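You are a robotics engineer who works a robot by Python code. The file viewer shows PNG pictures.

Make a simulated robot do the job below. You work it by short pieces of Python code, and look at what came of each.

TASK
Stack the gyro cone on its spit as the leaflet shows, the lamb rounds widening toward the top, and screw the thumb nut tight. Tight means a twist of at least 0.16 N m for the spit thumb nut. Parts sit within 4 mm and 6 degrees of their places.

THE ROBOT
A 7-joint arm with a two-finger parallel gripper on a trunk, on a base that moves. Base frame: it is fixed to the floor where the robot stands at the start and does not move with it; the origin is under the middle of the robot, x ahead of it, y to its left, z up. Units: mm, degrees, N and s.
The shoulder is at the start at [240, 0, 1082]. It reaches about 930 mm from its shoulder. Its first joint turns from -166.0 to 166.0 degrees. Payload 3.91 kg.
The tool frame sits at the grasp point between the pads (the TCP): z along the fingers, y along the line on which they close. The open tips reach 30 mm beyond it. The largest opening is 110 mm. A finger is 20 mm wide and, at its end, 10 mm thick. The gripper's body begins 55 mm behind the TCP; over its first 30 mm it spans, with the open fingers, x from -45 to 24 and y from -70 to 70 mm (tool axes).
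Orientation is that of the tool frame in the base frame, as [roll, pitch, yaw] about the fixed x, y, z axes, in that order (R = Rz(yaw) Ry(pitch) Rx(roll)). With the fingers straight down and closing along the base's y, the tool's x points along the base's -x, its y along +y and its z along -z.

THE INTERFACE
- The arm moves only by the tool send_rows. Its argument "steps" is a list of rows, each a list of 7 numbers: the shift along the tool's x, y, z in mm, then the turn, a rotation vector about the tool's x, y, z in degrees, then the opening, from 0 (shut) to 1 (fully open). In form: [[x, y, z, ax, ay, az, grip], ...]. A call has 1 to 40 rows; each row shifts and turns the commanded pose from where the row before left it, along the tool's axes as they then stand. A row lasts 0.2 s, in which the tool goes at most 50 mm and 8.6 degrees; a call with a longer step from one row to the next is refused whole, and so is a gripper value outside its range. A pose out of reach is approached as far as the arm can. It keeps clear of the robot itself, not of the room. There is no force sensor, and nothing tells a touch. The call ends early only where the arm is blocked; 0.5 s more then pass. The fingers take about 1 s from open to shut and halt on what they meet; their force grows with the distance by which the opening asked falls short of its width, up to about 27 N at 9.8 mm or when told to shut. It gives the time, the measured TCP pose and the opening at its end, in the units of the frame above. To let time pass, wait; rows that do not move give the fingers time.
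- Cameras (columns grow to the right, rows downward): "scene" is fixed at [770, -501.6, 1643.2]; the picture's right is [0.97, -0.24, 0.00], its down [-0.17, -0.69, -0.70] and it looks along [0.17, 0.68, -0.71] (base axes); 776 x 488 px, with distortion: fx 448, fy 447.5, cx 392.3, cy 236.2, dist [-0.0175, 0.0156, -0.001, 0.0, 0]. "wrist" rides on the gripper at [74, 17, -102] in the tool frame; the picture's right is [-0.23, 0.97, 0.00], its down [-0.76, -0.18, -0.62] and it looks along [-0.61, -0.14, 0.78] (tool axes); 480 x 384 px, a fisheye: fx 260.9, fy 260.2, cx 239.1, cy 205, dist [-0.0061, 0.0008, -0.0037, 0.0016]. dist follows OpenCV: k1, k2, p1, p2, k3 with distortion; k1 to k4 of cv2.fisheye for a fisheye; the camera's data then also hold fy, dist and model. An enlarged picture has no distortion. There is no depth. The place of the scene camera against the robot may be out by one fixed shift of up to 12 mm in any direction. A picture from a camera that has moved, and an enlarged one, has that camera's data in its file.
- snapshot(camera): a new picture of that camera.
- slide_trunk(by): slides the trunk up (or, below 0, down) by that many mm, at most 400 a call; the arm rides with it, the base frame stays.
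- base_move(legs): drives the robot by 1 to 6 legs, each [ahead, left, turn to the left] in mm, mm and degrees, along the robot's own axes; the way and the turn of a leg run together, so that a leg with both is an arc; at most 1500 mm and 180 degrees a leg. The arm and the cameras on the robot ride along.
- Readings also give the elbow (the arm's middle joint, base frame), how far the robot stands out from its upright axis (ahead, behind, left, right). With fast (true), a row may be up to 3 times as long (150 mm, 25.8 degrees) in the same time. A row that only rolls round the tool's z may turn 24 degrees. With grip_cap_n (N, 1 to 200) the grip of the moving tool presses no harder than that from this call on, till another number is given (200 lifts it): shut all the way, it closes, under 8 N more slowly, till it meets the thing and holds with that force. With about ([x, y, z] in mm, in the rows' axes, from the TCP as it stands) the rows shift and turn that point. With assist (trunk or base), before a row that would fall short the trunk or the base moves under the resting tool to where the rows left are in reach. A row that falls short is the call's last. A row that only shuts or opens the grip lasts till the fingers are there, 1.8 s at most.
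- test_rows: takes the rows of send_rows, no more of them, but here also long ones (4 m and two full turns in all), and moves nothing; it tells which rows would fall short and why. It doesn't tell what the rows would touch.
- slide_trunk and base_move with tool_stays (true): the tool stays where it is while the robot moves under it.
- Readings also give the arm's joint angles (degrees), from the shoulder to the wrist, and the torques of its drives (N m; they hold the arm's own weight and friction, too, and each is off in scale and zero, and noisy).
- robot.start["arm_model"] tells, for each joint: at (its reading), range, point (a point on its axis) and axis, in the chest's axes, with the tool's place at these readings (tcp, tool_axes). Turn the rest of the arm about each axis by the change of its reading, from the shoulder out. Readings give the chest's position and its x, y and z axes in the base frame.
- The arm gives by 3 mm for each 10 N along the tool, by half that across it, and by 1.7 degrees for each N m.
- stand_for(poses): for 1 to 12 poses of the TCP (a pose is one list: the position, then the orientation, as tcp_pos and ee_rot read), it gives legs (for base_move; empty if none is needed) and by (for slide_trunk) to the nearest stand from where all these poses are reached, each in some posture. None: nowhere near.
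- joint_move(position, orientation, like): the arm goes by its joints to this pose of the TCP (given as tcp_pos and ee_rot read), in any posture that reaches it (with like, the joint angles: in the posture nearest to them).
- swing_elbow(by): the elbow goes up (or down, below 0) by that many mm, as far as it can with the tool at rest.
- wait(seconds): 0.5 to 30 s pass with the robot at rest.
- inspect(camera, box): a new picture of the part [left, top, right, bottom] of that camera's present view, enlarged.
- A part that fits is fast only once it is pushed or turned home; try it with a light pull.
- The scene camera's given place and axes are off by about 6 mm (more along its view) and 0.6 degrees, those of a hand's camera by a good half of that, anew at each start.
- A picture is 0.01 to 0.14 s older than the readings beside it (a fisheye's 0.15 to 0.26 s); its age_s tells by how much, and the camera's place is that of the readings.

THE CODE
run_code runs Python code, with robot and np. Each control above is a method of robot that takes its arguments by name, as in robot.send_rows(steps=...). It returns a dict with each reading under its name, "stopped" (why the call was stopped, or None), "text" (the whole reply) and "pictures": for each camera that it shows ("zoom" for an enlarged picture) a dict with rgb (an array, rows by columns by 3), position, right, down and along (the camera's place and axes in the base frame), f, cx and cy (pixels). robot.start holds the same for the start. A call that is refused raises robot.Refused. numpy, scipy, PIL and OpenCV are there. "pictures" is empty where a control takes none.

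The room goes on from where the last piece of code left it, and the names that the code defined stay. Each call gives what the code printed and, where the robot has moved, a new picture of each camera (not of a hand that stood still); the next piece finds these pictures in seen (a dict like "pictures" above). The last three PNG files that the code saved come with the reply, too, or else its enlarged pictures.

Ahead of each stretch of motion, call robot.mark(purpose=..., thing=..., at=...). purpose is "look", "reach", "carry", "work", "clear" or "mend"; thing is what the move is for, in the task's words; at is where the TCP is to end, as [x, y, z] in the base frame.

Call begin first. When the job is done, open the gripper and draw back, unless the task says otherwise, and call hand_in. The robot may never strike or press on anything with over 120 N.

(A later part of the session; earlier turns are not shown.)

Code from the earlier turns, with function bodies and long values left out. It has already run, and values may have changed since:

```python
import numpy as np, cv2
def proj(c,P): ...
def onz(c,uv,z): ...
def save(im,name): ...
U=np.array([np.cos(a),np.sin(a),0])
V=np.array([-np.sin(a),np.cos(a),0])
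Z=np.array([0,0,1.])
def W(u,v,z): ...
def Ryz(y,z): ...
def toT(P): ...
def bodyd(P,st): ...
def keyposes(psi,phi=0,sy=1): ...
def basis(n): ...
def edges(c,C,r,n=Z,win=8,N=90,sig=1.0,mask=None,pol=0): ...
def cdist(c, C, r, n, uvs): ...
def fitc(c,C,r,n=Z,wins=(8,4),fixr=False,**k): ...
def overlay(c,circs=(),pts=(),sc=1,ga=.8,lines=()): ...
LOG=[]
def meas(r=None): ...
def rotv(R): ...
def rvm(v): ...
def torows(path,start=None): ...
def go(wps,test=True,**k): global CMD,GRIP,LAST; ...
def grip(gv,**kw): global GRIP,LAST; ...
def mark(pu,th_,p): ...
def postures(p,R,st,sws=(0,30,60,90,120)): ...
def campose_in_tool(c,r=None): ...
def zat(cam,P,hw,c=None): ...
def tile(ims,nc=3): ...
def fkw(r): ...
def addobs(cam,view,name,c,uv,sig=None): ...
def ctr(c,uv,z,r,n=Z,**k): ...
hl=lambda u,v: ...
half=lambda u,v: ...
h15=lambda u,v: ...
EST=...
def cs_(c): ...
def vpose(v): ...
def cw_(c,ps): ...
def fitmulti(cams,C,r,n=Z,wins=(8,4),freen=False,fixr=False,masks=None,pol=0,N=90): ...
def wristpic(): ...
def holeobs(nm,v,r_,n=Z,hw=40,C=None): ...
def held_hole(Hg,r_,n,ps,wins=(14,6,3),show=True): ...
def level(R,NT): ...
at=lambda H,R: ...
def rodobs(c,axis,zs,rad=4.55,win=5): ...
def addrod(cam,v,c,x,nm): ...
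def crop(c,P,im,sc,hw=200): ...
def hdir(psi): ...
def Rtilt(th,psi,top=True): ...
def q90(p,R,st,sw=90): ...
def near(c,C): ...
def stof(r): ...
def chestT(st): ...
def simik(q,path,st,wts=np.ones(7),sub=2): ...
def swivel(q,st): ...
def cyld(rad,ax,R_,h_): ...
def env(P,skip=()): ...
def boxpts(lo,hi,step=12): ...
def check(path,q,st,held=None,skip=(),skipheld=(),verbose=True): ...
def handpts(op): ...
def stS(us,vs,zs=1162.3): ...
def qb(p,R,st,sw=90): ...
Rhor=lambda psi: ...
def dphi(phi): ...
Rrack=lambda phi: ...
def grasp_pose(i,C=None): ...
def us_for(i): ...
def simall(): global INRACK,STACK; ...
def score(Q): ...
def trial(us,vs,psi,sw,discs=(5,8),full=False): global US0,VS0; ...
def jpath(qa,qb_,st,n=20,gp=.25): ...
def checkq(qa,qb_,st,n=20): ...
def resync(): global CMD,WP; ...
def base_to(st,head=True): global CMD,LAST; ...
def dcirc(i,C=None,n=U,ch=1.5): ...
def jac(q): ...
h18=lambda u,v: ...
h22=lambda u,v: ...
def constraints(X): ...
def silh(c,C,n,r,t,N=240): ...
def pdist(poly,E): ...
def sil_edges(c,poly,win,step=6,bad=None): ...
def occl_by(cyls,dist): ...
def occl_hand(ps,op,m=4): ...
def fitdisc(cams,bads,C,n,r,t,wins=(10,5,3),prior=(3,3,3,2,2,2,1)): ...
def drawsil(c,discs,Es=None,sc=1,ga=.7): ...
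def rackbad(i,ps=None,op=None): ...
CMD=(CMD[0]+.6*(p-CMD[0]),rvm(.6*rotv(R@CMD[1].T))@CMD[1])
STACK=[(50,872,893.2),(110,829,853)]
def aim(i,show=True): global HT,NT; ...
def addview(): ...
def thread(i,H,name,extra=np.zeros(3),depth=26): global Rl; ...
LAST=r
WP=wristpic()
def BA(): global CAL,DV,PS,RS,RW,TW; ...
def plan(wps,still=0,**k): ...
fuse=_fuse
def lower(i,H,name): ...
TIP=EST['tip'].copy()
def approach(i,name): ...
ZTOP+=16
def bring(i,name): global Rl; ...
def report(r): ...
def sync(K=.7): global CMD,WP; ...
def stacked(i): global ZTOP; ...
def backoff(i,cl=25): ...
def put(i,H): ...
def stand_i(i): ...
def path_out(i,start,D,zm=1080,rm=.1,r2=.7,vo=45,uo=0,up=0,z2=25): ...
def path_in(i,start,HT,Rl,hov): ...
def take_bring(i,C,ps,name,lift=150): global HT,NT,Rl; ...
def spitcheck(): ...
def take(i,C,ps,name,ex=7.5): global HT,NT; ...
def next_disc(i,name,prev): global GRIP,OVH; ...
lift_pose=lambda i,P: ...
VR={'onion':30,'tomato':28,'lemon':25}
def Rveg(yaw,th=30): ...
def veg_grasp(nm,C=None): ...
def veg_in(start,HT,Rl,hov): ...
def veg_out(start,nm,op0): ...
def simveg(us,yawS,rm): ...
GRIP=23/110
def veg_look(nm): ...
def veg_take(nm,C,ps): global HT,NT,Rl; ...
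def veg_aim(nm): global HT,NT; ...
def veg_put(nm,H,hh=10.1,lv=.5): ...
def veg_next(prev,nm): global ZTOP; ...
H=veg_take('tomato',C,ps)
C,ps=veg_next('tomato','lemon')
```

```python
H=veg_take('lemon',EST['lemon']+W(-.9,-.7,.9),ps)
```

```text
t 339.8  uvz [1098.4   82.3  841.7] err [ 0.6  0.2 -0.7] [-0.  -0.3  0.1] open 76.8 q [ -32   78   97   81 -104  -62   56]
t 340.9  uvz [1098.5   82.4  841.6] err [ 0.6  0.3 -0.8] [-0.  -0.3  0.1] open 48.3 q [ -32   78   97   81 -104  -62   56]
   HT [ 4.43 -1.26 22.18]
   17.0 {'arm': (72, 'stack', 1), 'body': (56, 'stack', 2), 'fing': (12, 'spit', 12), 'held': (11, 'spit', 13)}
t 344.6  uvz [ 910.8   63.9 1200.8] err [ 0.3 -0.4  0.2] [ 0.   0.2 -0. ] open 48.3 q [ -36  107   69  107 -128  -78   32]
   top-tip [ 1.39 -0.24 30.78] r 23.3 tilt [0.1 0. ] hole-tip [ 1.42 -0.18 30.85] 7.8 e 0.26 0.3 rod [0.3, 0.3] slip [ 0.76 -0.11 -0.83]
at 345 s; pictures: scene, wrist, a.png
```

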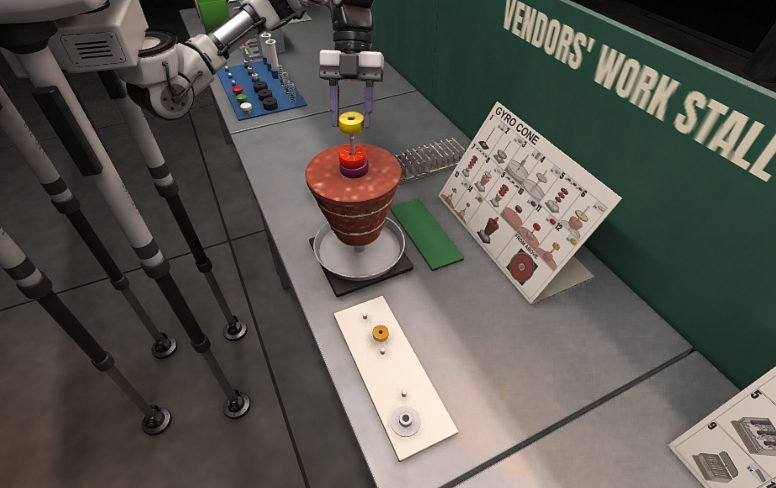

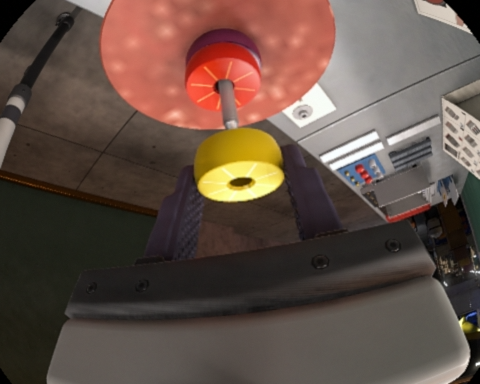

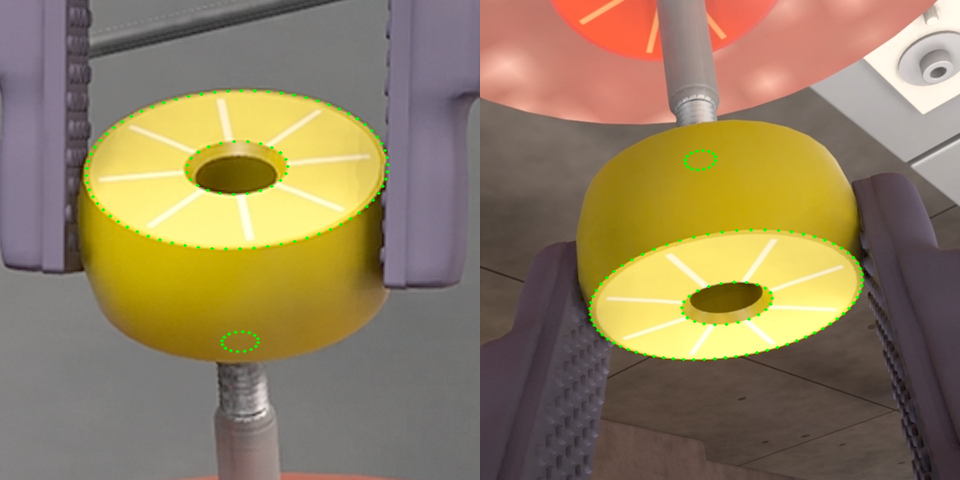

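```python
veg_put('lemon',H)
Wz,Nz=EST['washer'],EST['nut']; print(toT(Wz),toT(Nz))
cc=[(Wz,12,Z),(Wz-Z*12,12,Z),(Wz-Z*12,28,Z),(Nz,16.5,Z),(Nz-Z*12,16.5,Z)]
zn=cs_(zat('scene',Nz,64)); zwz=cs_(zat('scene',Wz,64))
save(tile([crop(zn,Nz-Z*5,overlay(zn,cc,sc=3),3,240),crop(zwz,Wz-Z*8,overlay(zwz,cc,sc=2.2),2.2,240)]),'a.png')
STACK2=STACK+[(25,ZTOP,ZTOP+20.2)]
p0,R0_=CMD; stN=stof(LAST); Rv=Rveg(20,0); up=p0-R0_[:,2]*85
q0_,_,_=check(plan([(up,R0_,.6)],g0=.6)[2:],LAST['joint angles'],stN,verbose=False)
for us,vs in ((330,-120),(370,-120),(370,-200),(410,-200)):
    Sw=stS(us,vs); D=np.array([Sw[0]-stN[0],Sw[1]-stN[1],0]); Pw=Wz+Z*(30-9.5); print(us,vs)
    pa=plan([(Pw+Z*120,Rv,.33),(Pw,Rv,.33)],start=(up+D,R0_),g0=.6); q,m,b=check(pa,q0_,Sw,verbose=False); print('  washer',m.round(),q.round(),round(swivel(q,Sw)),b['arm'])
    hv=TIP+Z*(10+15+20.5)
    pa=plan([(Pw+Z*60,Rv,0),(W(860,-130,1215),Rv,0),(hv+Z*10-V*50,Rv,0),(hv,Rv,0)],start=(Pw,Rv),g0=0); q,m,b=check(pa,q,Sw,verbose=False); print('  hover ',m.round(),q.round(),round(swivel(q,Sw)),b['arm'])
    Pn=Nz+Z*18.5
    pa=plan([(hv+Z*10-V*50,Rv,.4),(W(860,-160,1190),Rv,.4),(Pn,Rv,.4)],start=(hv,Rv),g0=.4); q,m,b=check(pa,q,Sw,verbose=False); print('  nut   ',m.round(),q.round(),round(swivel(q,Sw)),b)
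```

```text
t 346.3  uvz [ 909.    63.3 1140.5] err [-0.6 -0.4 -1.7] [-0.   0.1 -0.1] open 48.3 q [ -37  103   75  112 -124  -73   32]
   centre [-0.81 -0.47] gap -1.4
[ 821.96 -361.44  824.8 ] [ 856.12 -177.17  826.42]
330 -120
  washer [122.  18.  38.  41.  35.  33. 133.] [-28.  93. 109.  90. -93. -71.  38.] 106 (111, 'stack', 10)
  hover  [101.   7.  39.  51.  48.  11.  77.] [ -63.  114.   85.   62. -109. -104.   95.] 99 (114, 'spit', 15)
  nut    [102.   8.  39.  50.  49.  11.  78.] [-51.  92. 108.  94. -91. -72.  55.] 104 {'arm': (36, 'stack', 14), 'body': (37, 'stack', 10), 'fing': (14, 'table', 14)}
370 -120
  washer [122.  18.  37.  40.  34.  33. 135.] [-30.  94. 110.  98. -91. -69.  31.] 107 (89, 'stack', 10)
  hover  [93.  6. 38. 42. 46. 11. 82.] [ -71.  113.   81.   74. -111. -104.   90.] 98 (94, 'stack', 0)
  nut    [94.  7. 38. 41. 47. 11. 82.] [-54.  93. 109. 103. -89. -71.  50.] 105 {'arm': (24, 'stack', 14), 'body': (37, 'stack', 10), 'fing': (14, 'table', 14)}
370 -200
  washer [117.  18.  37.  37.  34.  32. 133.] [-42.  94. 110. 105. -88. -70.  36.] 105 (105, 'stack', 10)
  hover  [91.  8. 39. 38. 47. 10. 70.] [ -73.  112.   83.   65. -108. -105.  102.] 96 (110, 'stack', 0)
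  nut    [92.  9. 39. 41. 48. 10. 71.] [-65.  91. 108. 104. -87. -72.  59.] 102 {'arm': (44, 'stack', 14), 'body': (37, 'stack', 10), 'fing': (14, 'table', 14)}
410 -200
  washer [116.  18.  36.  31.  34.  33. 136.] [-44.  95. 111. 113. -86. -69.  29.] 106 (86, 'stack', 10)
  hover  [84.  8. 38. 30. 45. 10. 74.] [ -80.  112.   79.   76. -109. -105.   98.] 95 (91, 'stack', 0)
  nut    [84.  9. 38. 32. 46. 10. 75.] [-69.  92. 109. 112. -85. -72.  54.] 103 {'arm': (35, 'stack', 14), 'body': (37, 'stack', 10), 'fing': (14, 'table', 14)}
at 346 s; pictures: scene, wrist, b.png, a.png
```

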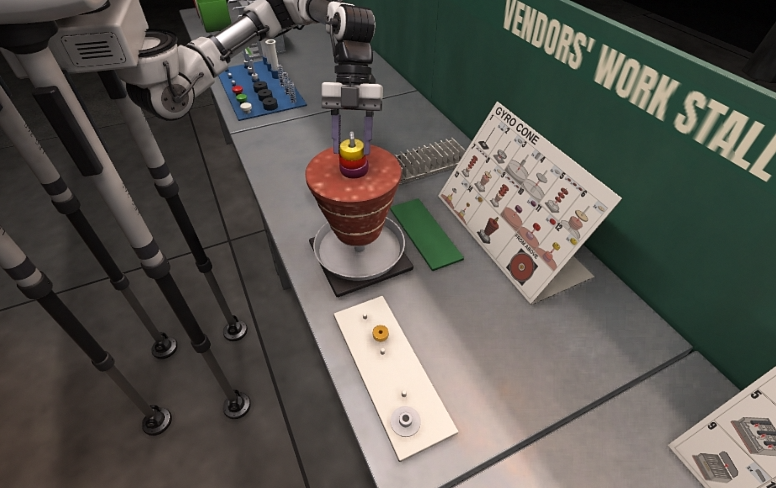

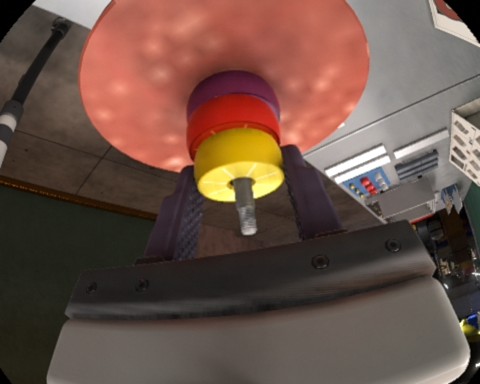

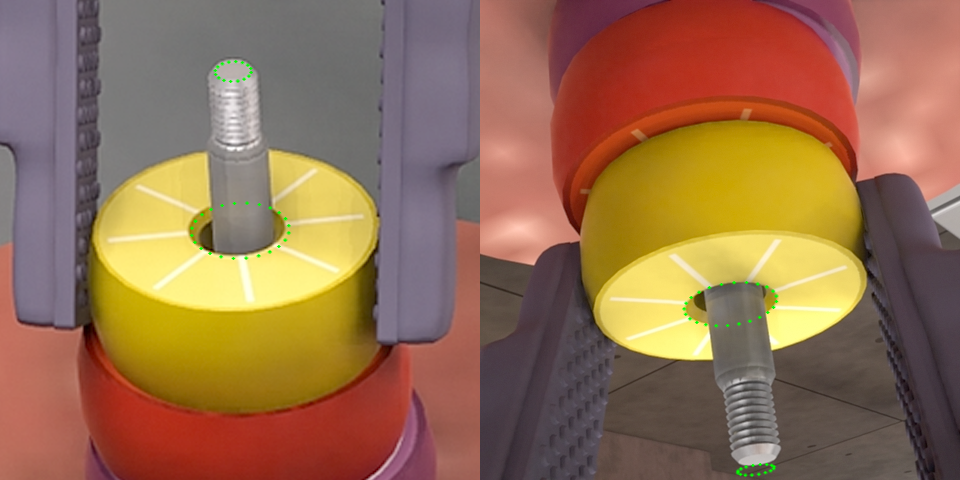

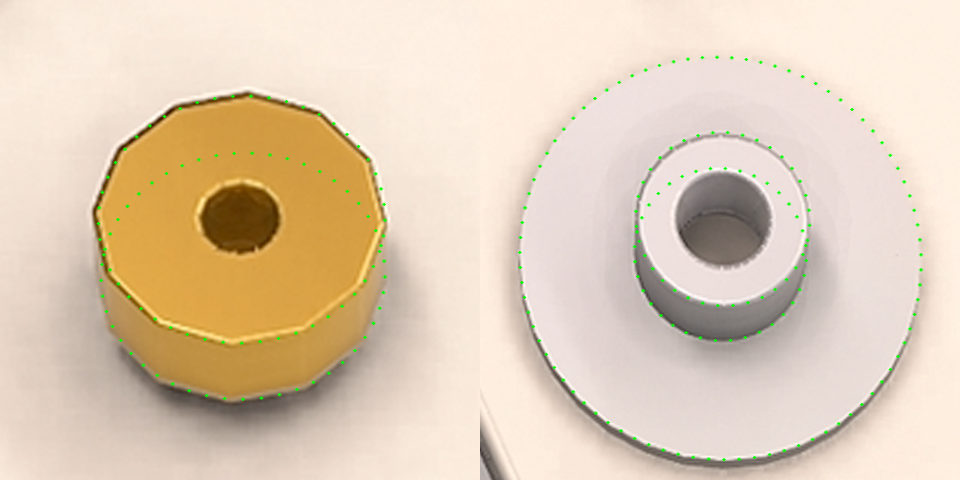

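```python
STACK=STACK2; ZTOP+=20.2
mark('clear','lemon',up); grip(.53); go([(p0-R0_[:,2]*25,R0_,.53,20),(up,R0_,.45)])
Sw=stS(340,-170); Pw=Wz+Z*(30-9.5); mark('reach','top washer',Pw)
D=np.array([Sw[0]-stN[0],Sw[1]-stN[1],0])
for s in np.linspace(0,1,12)[1:]:
    _,_,b=check([(CMD[0]+D*s,CMD[1],.45)],LAST['joint angles'],(stN[0]+D[0]*s,stN[1]+D[1]*s,stN[2],stN[3]),verbose=False); assert min(v[0] for v in b.values())>25,(s,b)
base_to((Sw[0],Sw[1],stN[2]))
wp=[(Pw+Z*110,Rv,.36),(Pw+Z*28,Rv,.36,30)]
_,m,b=check(plan(wp),LAST['joint angles'],stof(LAST)); assert m.min()>5 and min(v[0] for v in b.values())>15
go(wp,still=2); sync(.3)
ps=fuse(LAST,WP); zz=cw_(zat('wrist',Wz-Z*6,60,cw_(WP,ps)),ps); zq=cs_(zat('scene',Wz,64))
o=fitmulti([zq,zz],Wz,6.6,wins=(8,4,2)); print(toT(o[0]-Wz),o[1],o[3:],'in tool',ps[1].T@(o[0]-ps[0]))
cc=[o[:3],(o[0]-Z*12,28,Z)]; save(tile([overlay(zz,cc),crop(zq,Wz,overlay(zq,cc,sc=2),2,240)]),'a.png')
```

```text
t 347.1  uvz [ 909.1   65.4 1140. ] err [-0.4  1.9 -1.7] [-0.   0.1 -0.1] open 58.2 q [ -37  103   75  112 -124  -73   32]
t 348.5  uvz [ 928.9  102.8 1215.6] err [-1.6  2.3  0.3] [-0.   0.1 -0.1] open 50.1 q [ -41  106   67  106 -131  -82   36]
base [131.7, -91.5, 1.3] aim [127.3 -97.8]
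t 353.7  uvz [ 682.  -435.9 1215.3] err [-5.9  2.9  0. ] [-0.  -0.  -0.1] open 50.1 q [ -41  106   67  106 -131  -82   36]
   n 11 marg [122.  18.  40.  40.  35.  33. 133.] |J6|min 72.0 step 5.0 sw 106 q [-34.  96. 107.  99. -93. -72.  37.] {'arm': (118, 'stack', 10), 'body': (127, 'table', 10), 'fing': (42, 'table', 10)}
t 357.0  uvz [ 823.  -361.3  873. ] err [ 1.   0.1 -0.3] [ 0.1 -0.  -0. ] open 39.2 q [-34  95 107  98 -93 -72  37]
[0.12 0.23 0.21] 6.857223419983365 ([50, 71], 0.262823919957129) in tool [ 0.04 -1.76 48.3 ]
at 357 s; pictures: scene, wrist, a.png
```

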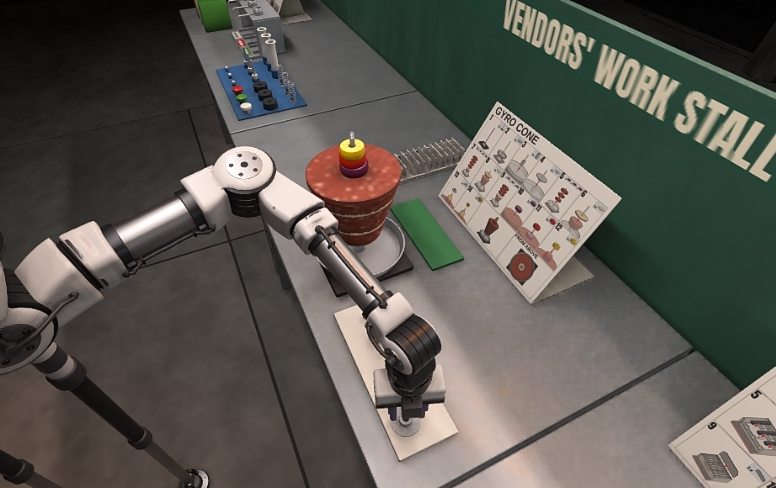

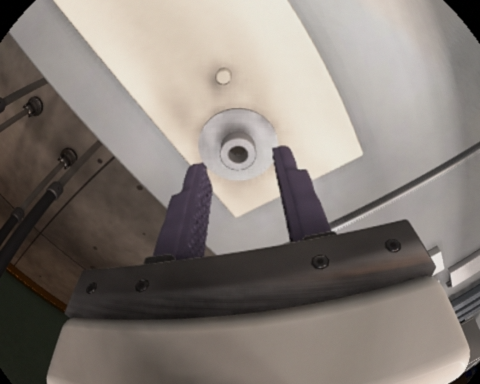

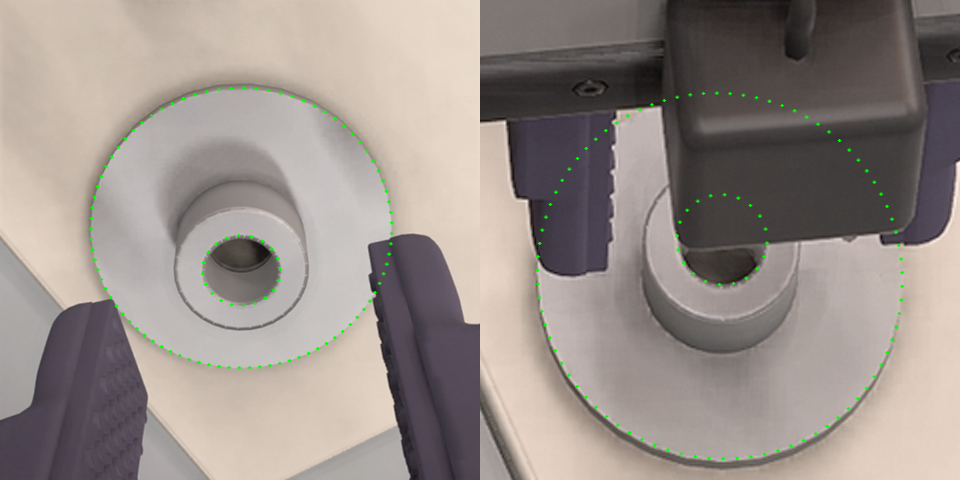

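```python
p,R=ps; Wc=o[0]; Pt=CMD[0]+(Wc+Z*20.5)-(p-.4*(p-CMD[0]))
mark('reach','top washer',Pt); go([(Pt,Rv,.36,12)]); grip(0); sync(.3)
p,R=fuse(LAST,WP); HT=R.T@(Wc-p); print(HT); HT[1]=0; NT=R.T@Z; Rl=level(Rv,NT)
hv=TIP+Z*24; wp=[(CMD[0]+Z*50,Rv,0,30),(at(W(850,-150,1190),Rl),Rl,0),(at(hv+Z*12-V*55-U*10,Rl),Rl,0),(at(hv,Rl),Rl,0,22)]
_,m,b=check(plan(wp)[1:],LAST['joint angles'],stof(LAST),(HT-NT*13.5,NT,28,3),skipheld=('table',)); assert m.min()>4 and min(v[0] for v in b.values())>7
mark('carry','top washer',at(np.array([*TIP[:2],ZTOP+15]),Rl)); go(wp,still=2); sync(.3)
ps=fuse(LAST,WP); p,R=ps; Cg=p+R@HT; zs=cs_(zat('scene',Cg-Z*10,64)); zw=cw_(zat('wrist',Cg-Z*8,68,cw_(WP,ps)),ps)
o=fitmulti([zs,zw],Cg,6.8,R@NT,wins=(10,4,2)); o2=fitmulti([zs,zw],o[0]-Z*12,28,R@NT,wins=(5,2),freen=True,pol=-1)
print('hole-tip',toT(o[0]-TIP),o[1],o[3:],'flange',toT(o2[0]-TIP),o2[1],np.degrees(toT(o2[2])[:2]),o2[3:])
cc=[o[:3],o2[:3],(TIP,2.9,Z)]; save(tile([crop(zs,Cg-Z*15,overlay(zs,cc,sc=2,ga=.7),2,240),overlay(zw,cc,ga=.7)]),'a.png')
```

```text
t 358.3  uvz [ 820.9 -361.6  845.6] err [-0.5 -0.6  0.1] [ 0.1 -0.  -0. ] open 39.2 q [-34  92 109  97 -90 -71  37]
t 359.0  uvz [ 820.8 -361.6  845.6] err [-0.6 -0.6  0.1] [ 0.1 -0.  -0. ] open 23.0 q [-34  92 109  97 -90 -71  37]
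[ 0.8   0.2  20.41]
   n 17 marg [98.  8. 41. 44. 48. 10. 74.] |J6|min 73.0 step 7.0 sw 97 q [ -66.  112.   84.   64. -108. -105.   98.] {'arm': (113, 'spit', 16), 'body': (100, 'spit', 16), 'fing': (15, 'spit', 16), 'held': (10, 'spit', 16)}
t 363.1  uvz [ 905.4   58.5 1199.9] err [-1.2  1.3 -3.7] [ 0.   0.  -0.1] open 23.0 q [ -66  112   83   64 -107 -105   98]
hole-tip [-0.24  0.03 21.45] 6.5247958216397866 ([84, 72], 0.6154759618505758) flange [-0.52  0.11  9.64] 27.799934397028565 [ 0.03 -0.23] ([64, 64], 0.23693612186337468)
at 363 s; pictures: scene, wrist, a.png
```

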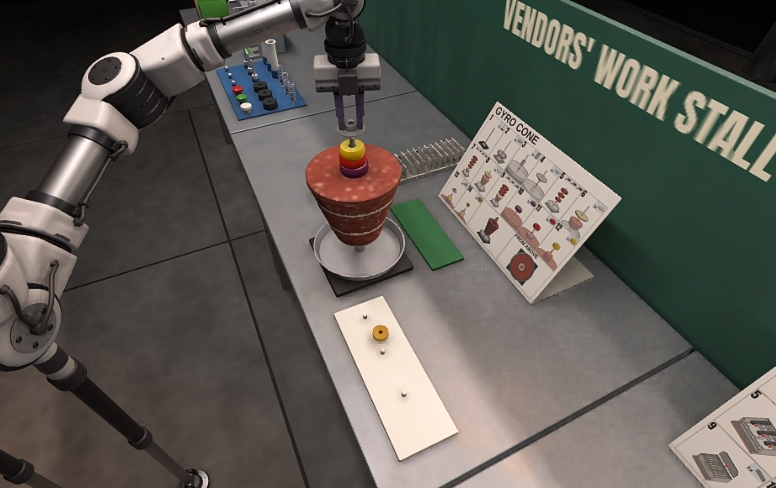

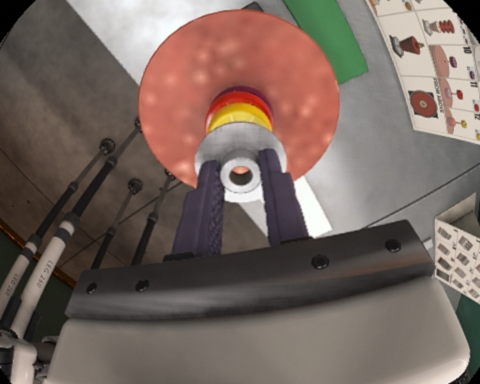

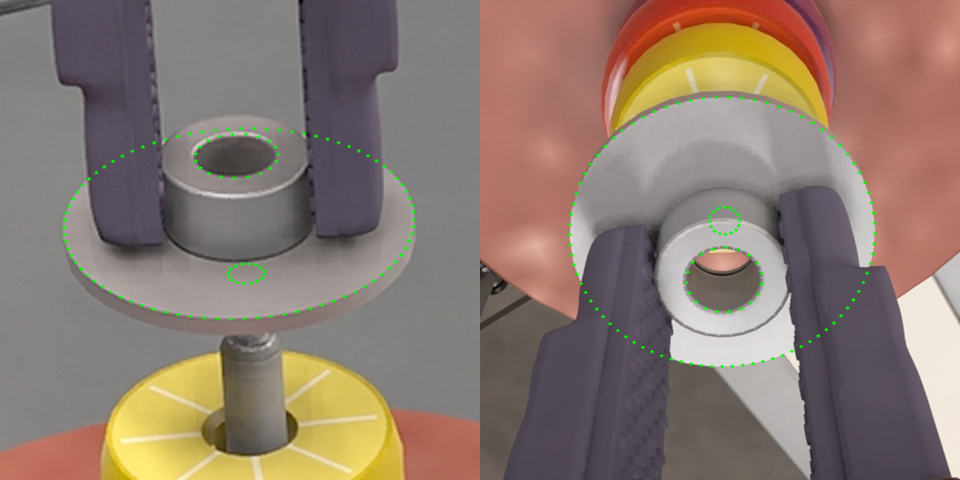

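```python
H=(o[0]+o2[0]+Z*12)/2; HT=R.T@(H-p); d=TIP-(H-.4*(p-CMD[0])); d[2]=0; dz=H[2]-(ZTOP+15+.3); P1=CMD[0]+d; print(ZTOP,dz)
go([(P1-Z*2,CMD[1],0,3),(P1-Z*dz,CMD[1],0,8)],still=2); sync(.3)
ps=fuse(LAST,WP); p,R=ps; Cg=p+R@HT; zs=cs_(zat('scene',Cg-Z*10,64)); zw=cw_(zat('wrist',Cg-Z*8,68,cw_(WP,ps)),ps)
o2=fitmulti([zs,zw],Cg-Z*12,28,R@NT,wins=(8,4,2),freen=True,pol=-1); print('expected',toT(Cg-TIP),'flange',toT(o2[0]-TIP),o2[0][2]-3-ZTOP,o2[1],np.degrees(toT(o2[2])[:2]),o2[3:])
cc=[o2[:3],(TIP,2.9,Z)]; save(tile([crop(zs,Cg-Z*8,overlay(zs,cc,sc=2.5,ga=.7),2.5,240),overlay(zw,cc,ga=.7)]),'a.png')
```

```text
1130.986704173654 34.44322467095981
t 365.0  uvz [ 905.5   57.8 1168.3] err [-1.2  0.5  0.1] [0. 0. 0.] open 23.0 q [ -68  109   83   68 -105 -103   96]
expected [ -0.51  -0.28 -10.12] flange [ -0.7   -0.47 -22.4 ] 2.7972717986456246 27.8770721059718 [ 0.07 -0.22] ([62, 65], 0.24898705070530486)
at 365 s; pictures: scene, wrist, a.png
```

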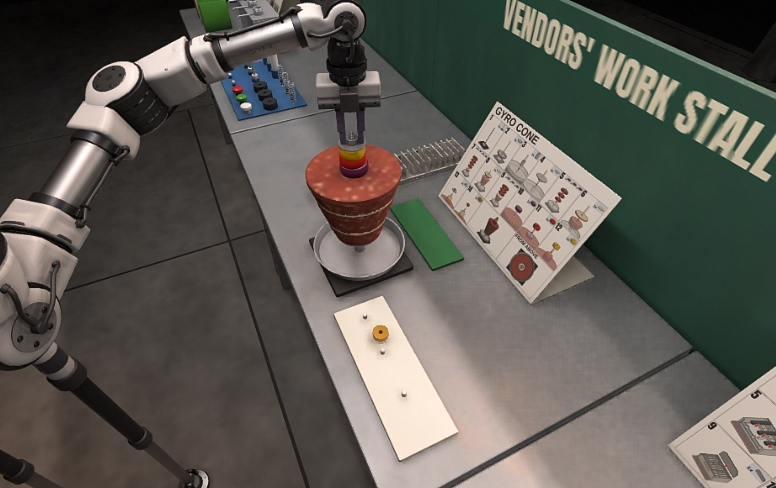

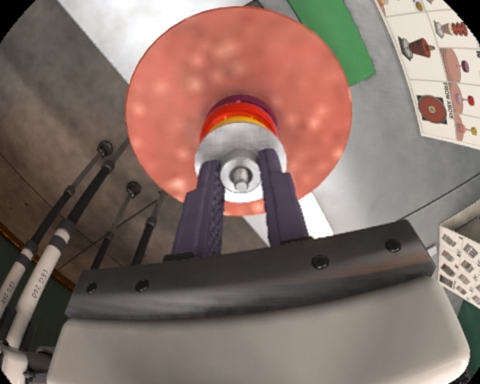

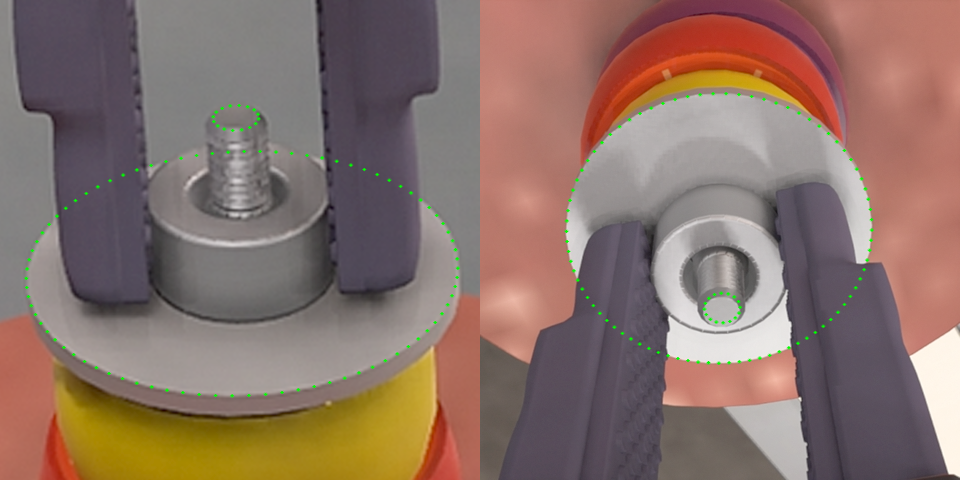

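```python
qn=np.clip((proj(zn,Nz-Z*5)[0]*3).astype(int),240,np.array([776*3,zn['rgb'].shape[0]*3])-240)
cn=[(247,93),(322,113),(370,160),(387,225),(365,285),(308,328),(234,345),(160,322),(110,275),(94,210),(117,147),(173,106)]
Pc=toT(onz(zn,(np.array(cn)+qn-240+.5)/3-.5,Nz[2])); cen=Pc.mean(0); an=np.degrees(np.arctan2(*(Pc-cen)[:,[1,0]].T)); ph=np.degrees(np.angle(np.exp(1j*np.radians(an*12)).mean()))/12
print(cen,np.hypot(*(Pc-cen)[:,:2].T).mean(),'corner phase',ph)
def Rv_(ya): return Ryz(hdir(ya),-Z)   # vertical tool, y at ya degrees from the table's depth axis
yaN=min((ph+15+30*k for k in range(-2,12)),key=lambda a:abs(a-150)); print(yaN)
p0,R0_=CMD; Pn=Nz+Z*(30-11)
mark('carry','top washer',p0-Z*2); go([(p0-Z*2,R0_,0,2)]); mark('clear','top washer',p0+Z*30); grip(.36)
STACK.append((28,ZTOP,ZTOP+15)); r_=lambda s:Rv_(-20+(yaN+20)*s)
wp=[(p0+Z*32,R0_,.38,18),(W(890,-40,1205),r_(.2),.42),(W(858,-175,1130),r_(.5),.42),(Pn+Z*100,r_(.92),.42),(Pn+Z*28,r_(1),.42,30)]
_,m,b=check(plan(wp)[2:],LAST['joint angles'],stof(LAST)); assert m.min()>4 and min(v[0] for v in b.values())>7
mark('reach','thumb nut',Pn); go(wp,still=2); sync(.3)
ps=fuse(LAST,WP); zz=cw_(zat('wrist',Nz-Z*6,45,cw_(WP,ps)),ps)
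Cn,rn,E,e=fitc(zz,Nz,16.5,wins=(14,6,3)); print(toT(Cn-Nz),rn,e,'in tool',ps[1].T@(Cn-ps[0]))
zk=cs_(zat('scene',TIP,64)); o2=fitc(zk,np.array([*TIP[:2],ZTOP+3]),28,wins=(8,3),mask=lambda q:np.abs(q@V)<22); print('washer flange',toT(o2[0]-TIP),o2[1])
save(tile([overlay(zz,[(Cn,rn,Z)]),crop(zk,TIP-Z*20,overlay(zk,[(np.array([*TIP[:2],ZTOP+3]),28,Z),(np.array([*TIP[:2],ZTOP+15]),12,Z)],sc=2.5,ga=.7),2.5,240)]),'a.png')
```

```text
[ 856.09 -177.04  826.42] 16.85594611470729 corner phase 2.0841336541088222
137.08413365410883
t 365.8  uvz [ 906.1   56.8 1164.7] err [-0.4 -0.4 -1.7] [0. 0. 0.] open 23.0 q [ -68  109   83   68 -105 -103   96]
t 366.6  uvz [ 906.1   56.9 1164.7] err [-0.4 -0.3 -1.7] [-0.1  0.   0.1] open 39.8 q [ -68  109   83   68 -105 -103   96]
   n 22 marg [98.  6. 28. 45. 47. 10. 74.] |J6|min 59.0 step 12.0 sw 122 q [ -51.  107.  119.  100. -104.  -59.  -98.] {'arm': (61, 'stack', 21), 'body': (80, 'stack', 15), 'fing': (18, 'spit', 0)}
t 371.9  uvz [ 857.2 -176.8  873.5] err [1.1 0.3 0.1] [-0.1 -0.   0.3] open 45.6 q [ -56   96  108  100  -93  -72 -100]
[0.76 0.1  0.  ] 16.558578218603863 0.7789858461798663 in tool [ 0.13  0.03 47.55]
washer flange [ -0.72  -1.33 -25.2 ] 27.836257170781952
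at 372 s; pictures: scene, wrist, a.png
```

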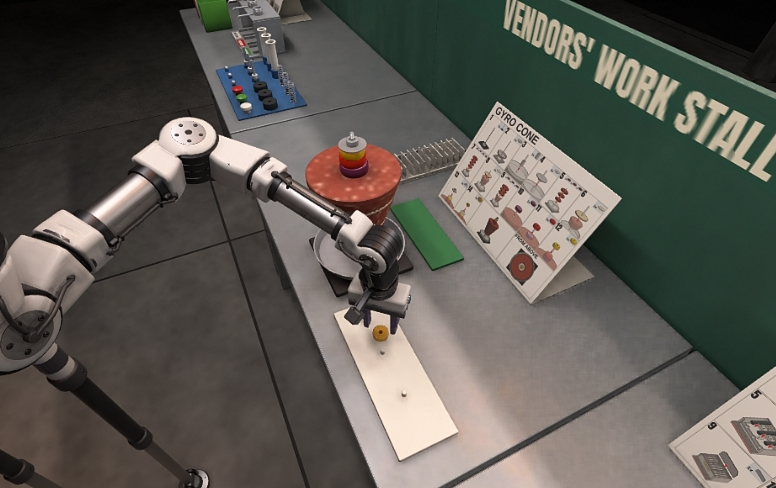

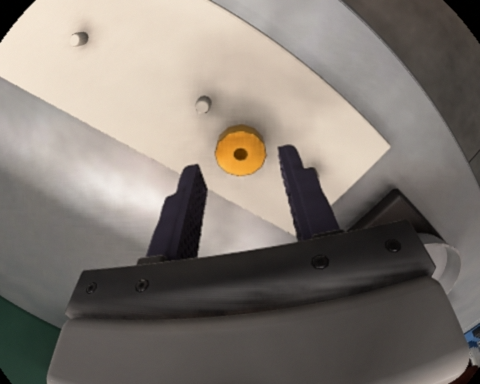

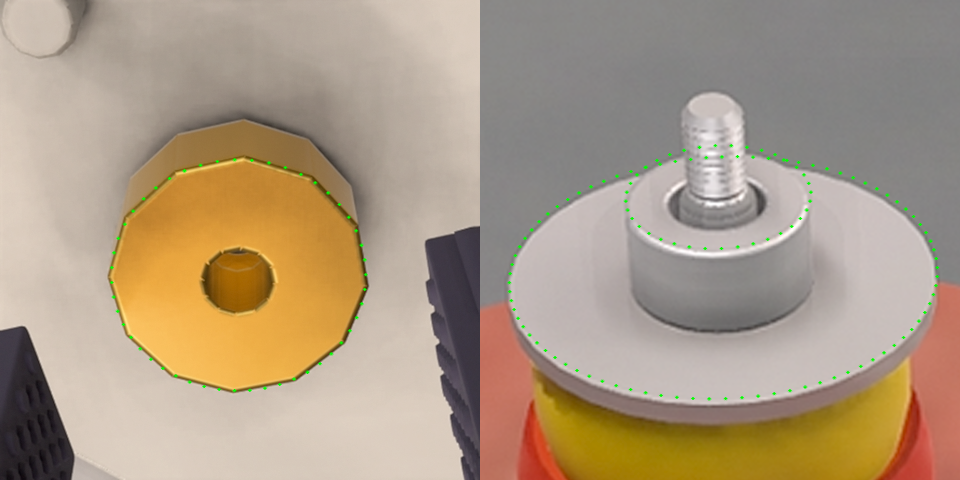

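```python
p,R=ps; Cn=Cn*.7+Nz*.3; Pt=CMD[0]+(Cn+Z*19)-(p-.4*(p-CMD[0]))
mark('reach','thumb nut',Pt); go([(Pt,Rv_(yaN),.42,12)]); grip(0); sync(.3)
p,R=fuse(LAST,WP); HT=R.T@(Cn-p); print(HT); HT[1]=0; NT=R.T@Z; YA=232
r_=lambda s:level(Rv_(yaN+(YA-yaN)*s),NT); Rl=r_(1); hv=TIP+Z*25
wp=[(CMD[0]+Z*50,CMD[1],0,30),(at(W(858,-165,1160),r_(.55)),r_(.55),0),(at(hv+Z*12-V*55-U*10,r_(.9)),r_(.9),0),(at(hv,Rl),Rl,0,20)]
_,m,b=check(plan(wp)[1:],LAST['joint angles'],stof(LAST),(HT-NT*8.5,NT,17,17),skipheld=('table',)); assert min(v[0] for v in b.values())>7
mark('carry','thumb nut',at(TIP+Z*16,Rl)); go(wp,still=2); sync(.3); print(LAST['text'].split('elbow')[1][:120])
def nut_look(nm='a.png',fit=True):
    ps=fuse(LAST,WP); p,R=ps; Cg=p+R@HT; zs=cs_(zat('scene',Cg-Z*10,64)); zw=cw_(zat('wrist',Cg-Z*4,45,cw_(WP,ps)),ps)
    o=fitmulti([zs,zw],Cg,16.5,R@NT,wins=(12,5,3),freen=True); h_=fitmulti([zs,zw],o[0],4.6,o[2],wins=(4,2))
    print('top-tip',toT(o[0]-TIP),round(o[1],1),'tilt',np.degrees(toT(o[2])[:2]).round(1),'hole',toT(h_[0]-TIP),round(h_[1],1),'expected',toT(Cg-TIP),'in tool',R.T@(h_[0]-p))
    cc=[o[:3],h_[:3],(TIP,2.9,Z)]; save(tile([crop(zs,Cg-Z*14,overlay(zs,cc,sc=3,ga=.7),3,240),overlay(zw,cc,ga=.7)]),nm); return h_[0],o[2],ps
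H,n_,ps=nut_look()
```

```text
t 373.0  uvz [ 855.4 -177.8  846.2] err [-0.9 -0.6  1. ] [-0.1 -0.   0.3] open 45.6 q [ -55   94  110   98  -91  -69 -100]
t 374.2  uvz [ 855.4 -178.   846.3] err [-0.9 -0.8  1.1] [-0.1 -0.   0.3] open 32.3 q [ -55   94  110   98  -91  -69 -100]
[-0.1   0.3  20.03]
   n 16 marg [98.  1. 39. 46. 42. 18. 22.] |J6|min 71.0 step 7.0 sw 113 q [ -66.  121.   97.   64. -121.  -97. -150.] {'arm': (50, 'stack', 0), 'body': (78, 'stack', 2), 'fing': (16, 'spit', 15), 'held': (9, 'spit', 15)}
t 378.1  uvz [ 907.6   58.  1204.3] err [0.7 0.1 0.1] [ 0.1 -0.  -0. ] open 32.3 q [ -66  116   89   63 -113 -102 -152]
: [526.1, 200.0, 1322.6]
joints allow a turn about the tool's z of: [320.0, -20.0]
trunk travel left (down, up): [-678.0
top-tip [ 1.17 -0.06 25.79] 16.0 tilt [ 1.3 -0.4] hole [ 0.17  1.   24.03] 4.9 expected [ 0.83  0.1  25.18] in tool [-1.17 -0.3  21.18]
at 378 s; pictures: scene, wrist, a.png
```

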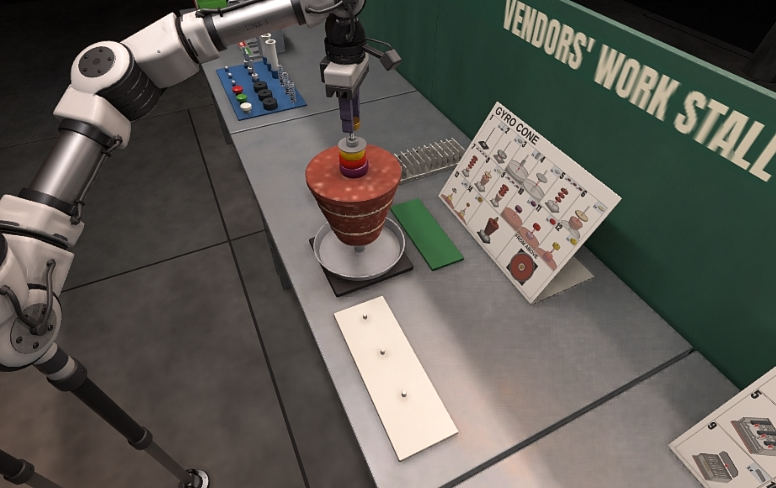

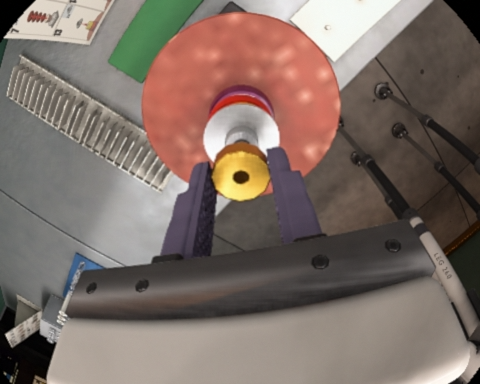

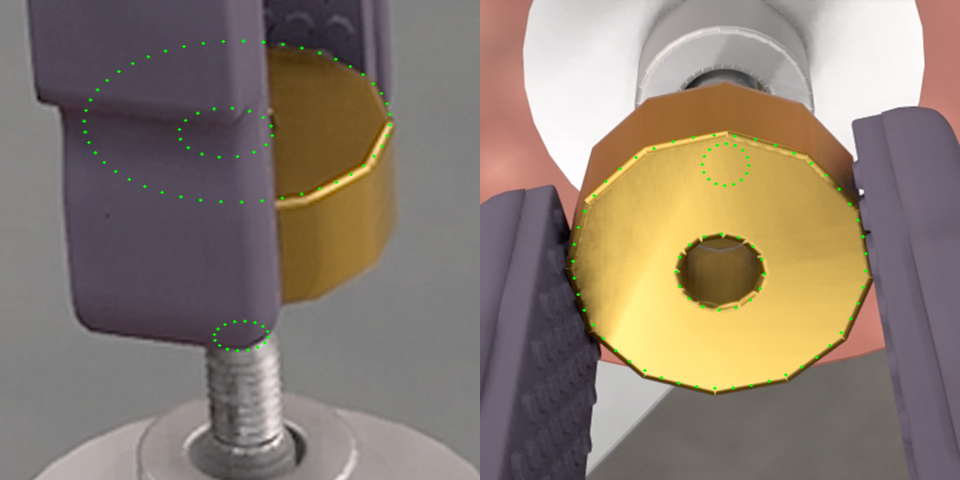

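```python
p,R=ps; HT=np.array([0,0,19.8]); H=TIP+W(.9,0,25.3); d=TIP-(H-.4*(p-CMD[0])); d[2]=0; P1=CMD[0]+d
mark('carry','thumb nut',P1-Z*11)
go([(P1-Z*2,CMD[1],0,2.5),(P1-Z*11,CMD[1],0,4)],still=2); WP=wristpic(); print(LAST['joint torques'])
H,n_,ps=nut_look(); print('cmd top',toT(CMD[0]+CMD[1]@HT-TIP))
```

```text
t 379.6  uvz [ 906.4   57.  1193.6] err [-0.1 -0.9  0.3] [ 0.1 -0.2 -0. ] open 32.3 q [ -67  115   89   65 -113 -101 -153]
[0.85, 12.94, -7.8, -1.09, -0.44, -0.3, 0.0]
top-tip [-0.14  0.44 14.77] 16.0 tilt [ 1.3 -0.8] hole [-0.41  0.61 14.84] 4.8 expected [-0.19  0.24 15.02] in tool [-0.4  -0.15 19.98]
cmd top [-0.35 -0.01 14.29]
at 380 s; pictures: scene, wrist, a.png
```

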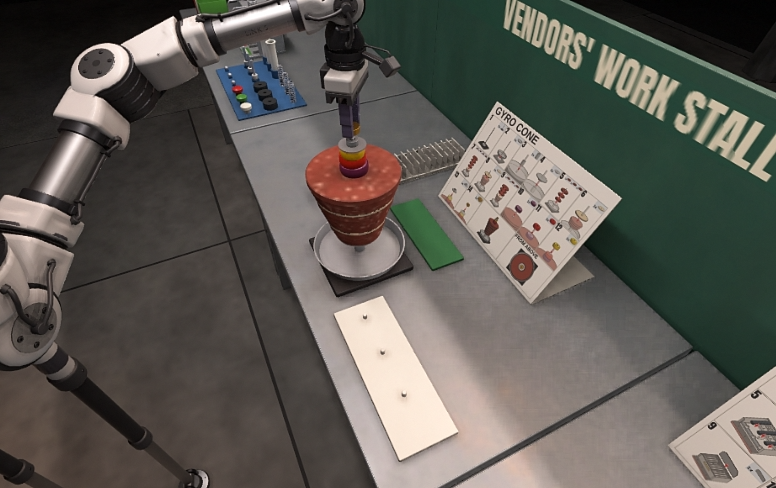

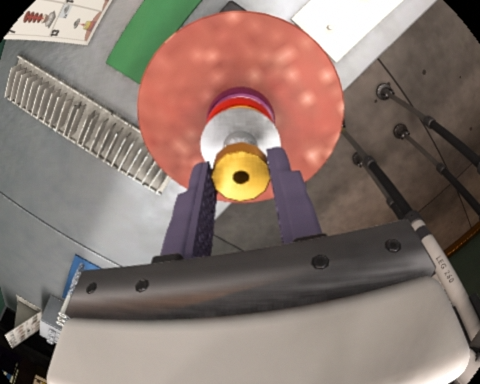

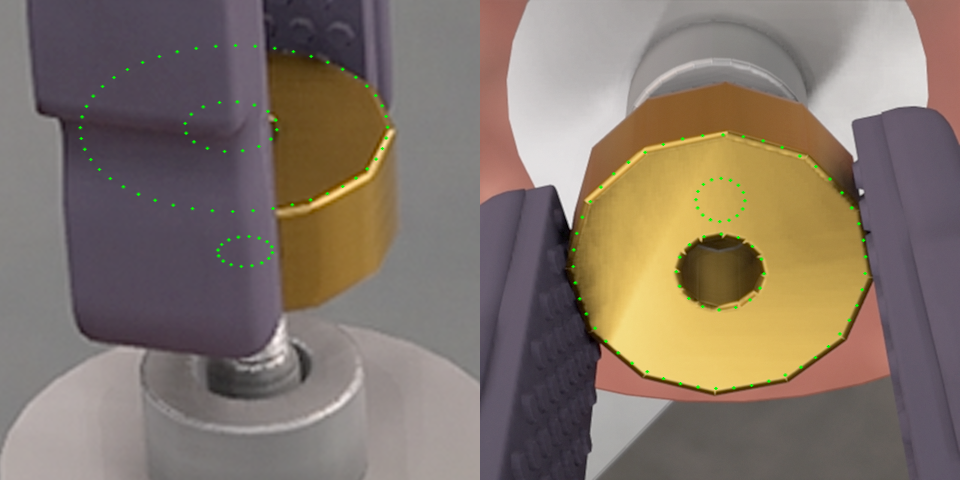

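```python
print([l[1]['joint torques'] for l in LOG[-2:]])
def rows(rs,**kw):
    global CMD,GRIP,LAST,WP
    p,R=CMD
    for r_ in rs: p=p+R@np.array(r_[:3],float); R=R@rvm(r_[3:6])
    r=robot.send_rows(steps=[[float(x) for x in r_] for r_ in rs],**kw); LAST=r; CMD=(p,R); GRIP=rs[-1][6]; LOG.append((CMD,{a:b for a,b in r.items() if a!='pictures'})); WP=wristpic()
    pf,Rf=fuse(LAST,WP); print('t',r['t'],r['stopped'] or '','top',toT(pf+Rf@HT-TIP).round(1),'cmd',toT(p+R@HT-TIP).round(1),'rot',rotv(Rf@R.T).round(1),'J7',r['joint angles'][6],'open',r['opening'],'tq',r['joint torques'])
    if r['stopped']: print(r['text']); raise RuntimeError('stopped')
    return r
def roll(a,gp,mx=24):
    n=int(np.ceil(abs(a)/mx))+1; w_=np.r_[.5,np.ones(n-2),.5] if n>2 else np.ones(n); w_=w_/w_.sum()*a
    assert np.abs(w_).max()<=24.001
    return [[0,0,0,0,0,x,gp] for x in w_]
mark('work','thumb nut',CMD[0]-Z*3)
rows([[0,0,1,0,0,0,0],[0,0,1,0,0,0,0]])
rs=roll(300,0,20); print(robot.test_rows(steps=rs)['text']); rows(rs+[[0]*7]); H,n_,ps=nut_look()
```

```text
[[0.13, 13.4, -8.44, -2.09, 0.02, 0.01, -0.11], [0.85, 12.94, -7.8, -1.09, -0.44, -0.3, 0.0]]
t 380.4  top [-0.2 -0.2 12.2] cmd [-0.3 -0.  12.3] rot [ 0.   0.  -0.2] J7 -153.0 open 32.3 tq [0.3, 11.97, -8.35, -1.97, -0.14, -0.08, -0.08]
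every row is in reach
t 384.0  top [-0.2  0.7 10.7] cmd [-0.3 -0.  12.3] rot [ 0.1 -0.   0. ] J7 144.0 open 32.3 tq [0.65, 13.27, -9.0, 0.03, -0.39, -0.29, -0.04]
top-tip [-0.34  0.88 10.8 ] 16.4 tilt [ 0.2 -1.4] hole [ 0.13  0.81 11.25] 4.6 expected [-0.22  0.67 10.73] in tool [ 0.38  0.   19.28]
at 384 s; pictures: scene, wrist, a.png
```

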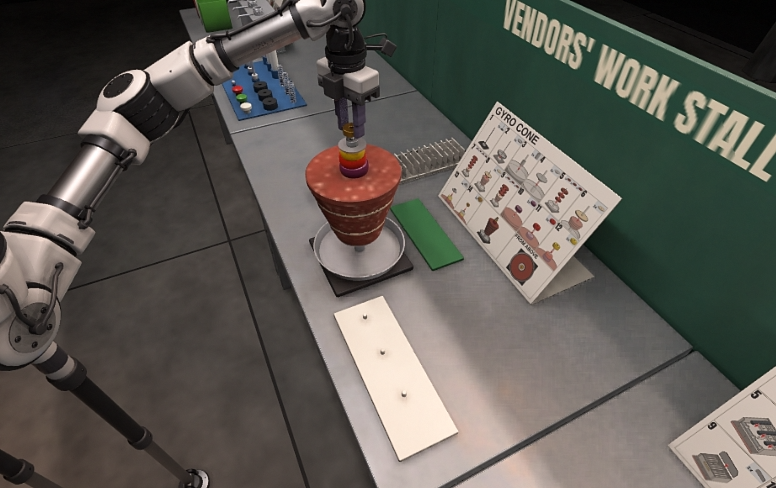

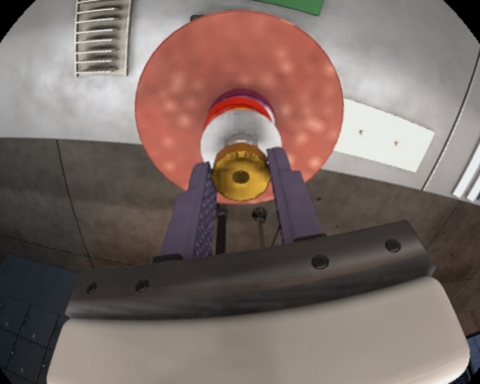

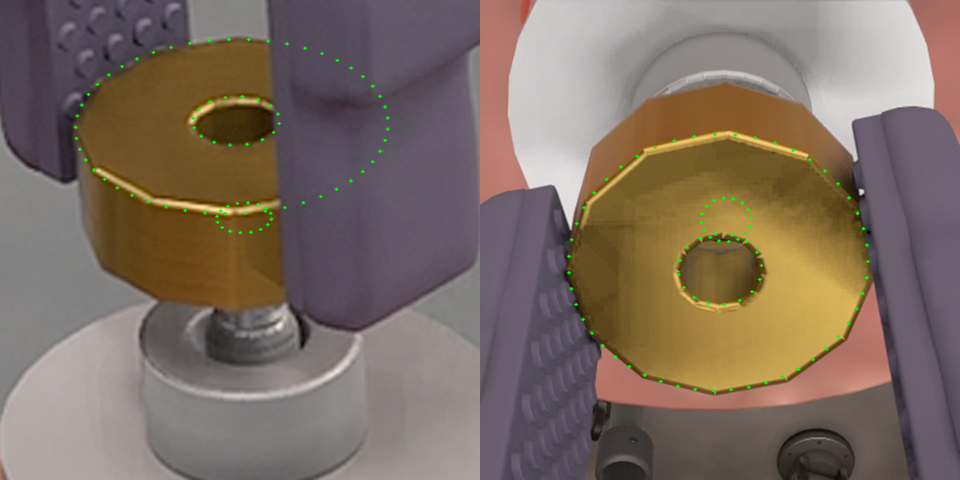

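```python
OPN=42/110
rows([[0,0,0,0,0,0,OPN]]); rows(roll(-300,OPN)+[[0,0,0,0,0,0,OPN]]); H,n_,ps=nut_look()
```

```text
t 384.8  top [-0.2  0.4 10.9] cmd [-0.3 -0.  12.3] rot [ 0.  -0.   0.2] J7 143.9 open 42.6 tq [0.47, 13.19, -8.02, -0.67, -0.06, 0.0, -0.09]
t 388.2  top [-1.7 -0.2 11.5] cmd [-0.3 -0.  12.3] rot [0.1 0.2 0.1] J7 -152.7 open 42.6 tq [0.43, 12.6, -8.42, -1.95, 0.03, 0.0, 0.03]
top-tip [-0.26 -0.2  10.85] 16.2 tilt [-0.   0.1] hole [-0.33  0.37 10.04] 4.6 expected [-1.66 -0.21 11.46] in tool [ 0.69 -1.27 21.22]
at 388 s; pictures: scene, wrist, a.png
```

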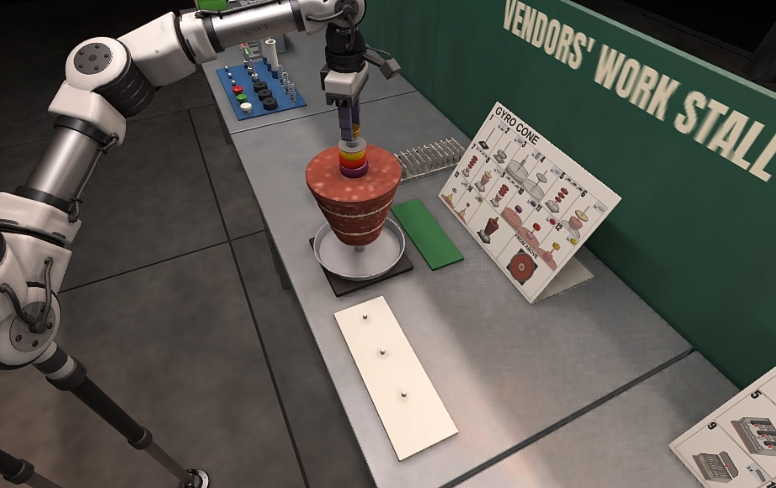

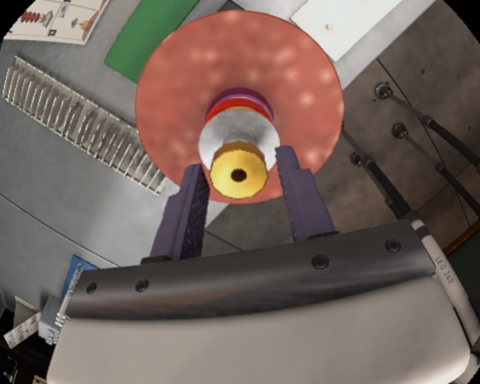

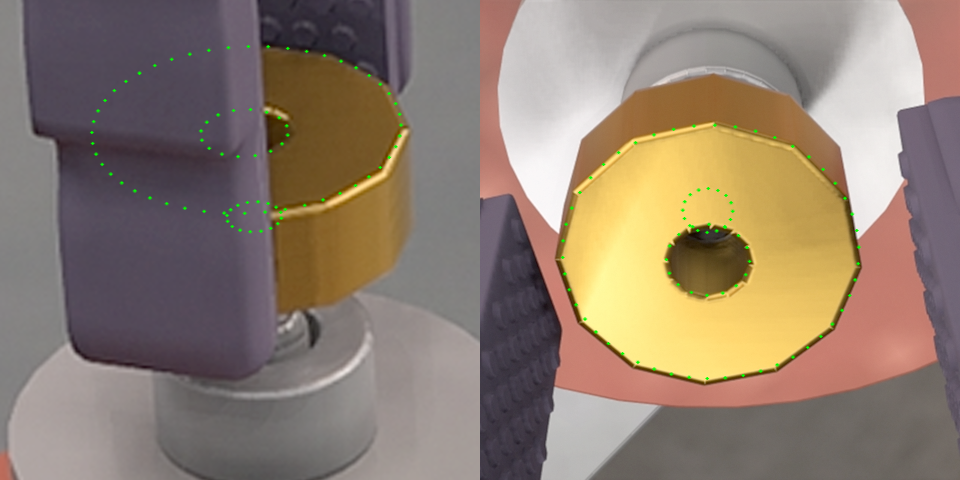

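```python
def stroke(dz,du=0.,a=300,back=True):
    p,R=CMD; d=R.T@(-Z*dz+U*du)
    mark('work','spit thumb nut',p-Z*dz+U*du)
    rows([[*d,0,0,0,OPN],[0,0,0,0,0,0,0]])
    rows(roll(a,0,20))
    if back:
        rows([[0,0,0,0,0,0,OPN]])
        rows(roll(-a,OPN)+[[0,0,0,0,0,0,OPN]])
stroke(2.0,0.7)
H,n,ps=nut_look()
```

```text
t 389.6  top [-0.1  0.8 10.2] cmd [ 0.4 -0.  10.3] rot [0.1 0.1 0.1] J7 -152.5 open 32.7 tq [0.88, 12.59, -8.36, -2.16, -0.2, 0.02, -0.06]
t 393.7  top [0.3 0.8 8.8] cmd [ 0.4 -0.  10.3] rot [-0.   0.3  0.2] J7 144.2 open 32.7 tq [-0.63, 14.18, -9.35, -0.16, 0.17, 0.14, -0.16]
t 395.4  top [0.5 0.6 9.1] cmd [ 0.4 -0.  10.3] rot [-0.   0.2  0.2] J7 144.2 open 42.4 tq [-0.02, 12.83, -8.09, 0.06, 0.04, -0.01, -0.17]
t 398.8  top [0.6 0.6 9.4] cmd [ 0.4 -0.  10.3] rot [0.2 0.2 0.2] J7 -152.3 open 42.4 tq [0.03, 12.37, -7.9, -2.28, 0.03, -0.03, -0.12]
top-tip [0.5  0.83 9.31] 16.0 tilt [ 1.1 -0.5] hole [0.17 1.06 9.27] 4.8 expected [0.65 0.58 9.42] in tool [-0.67 -0.09 19.95]
at 399 s; pictures: scene, wrist, a.png
```

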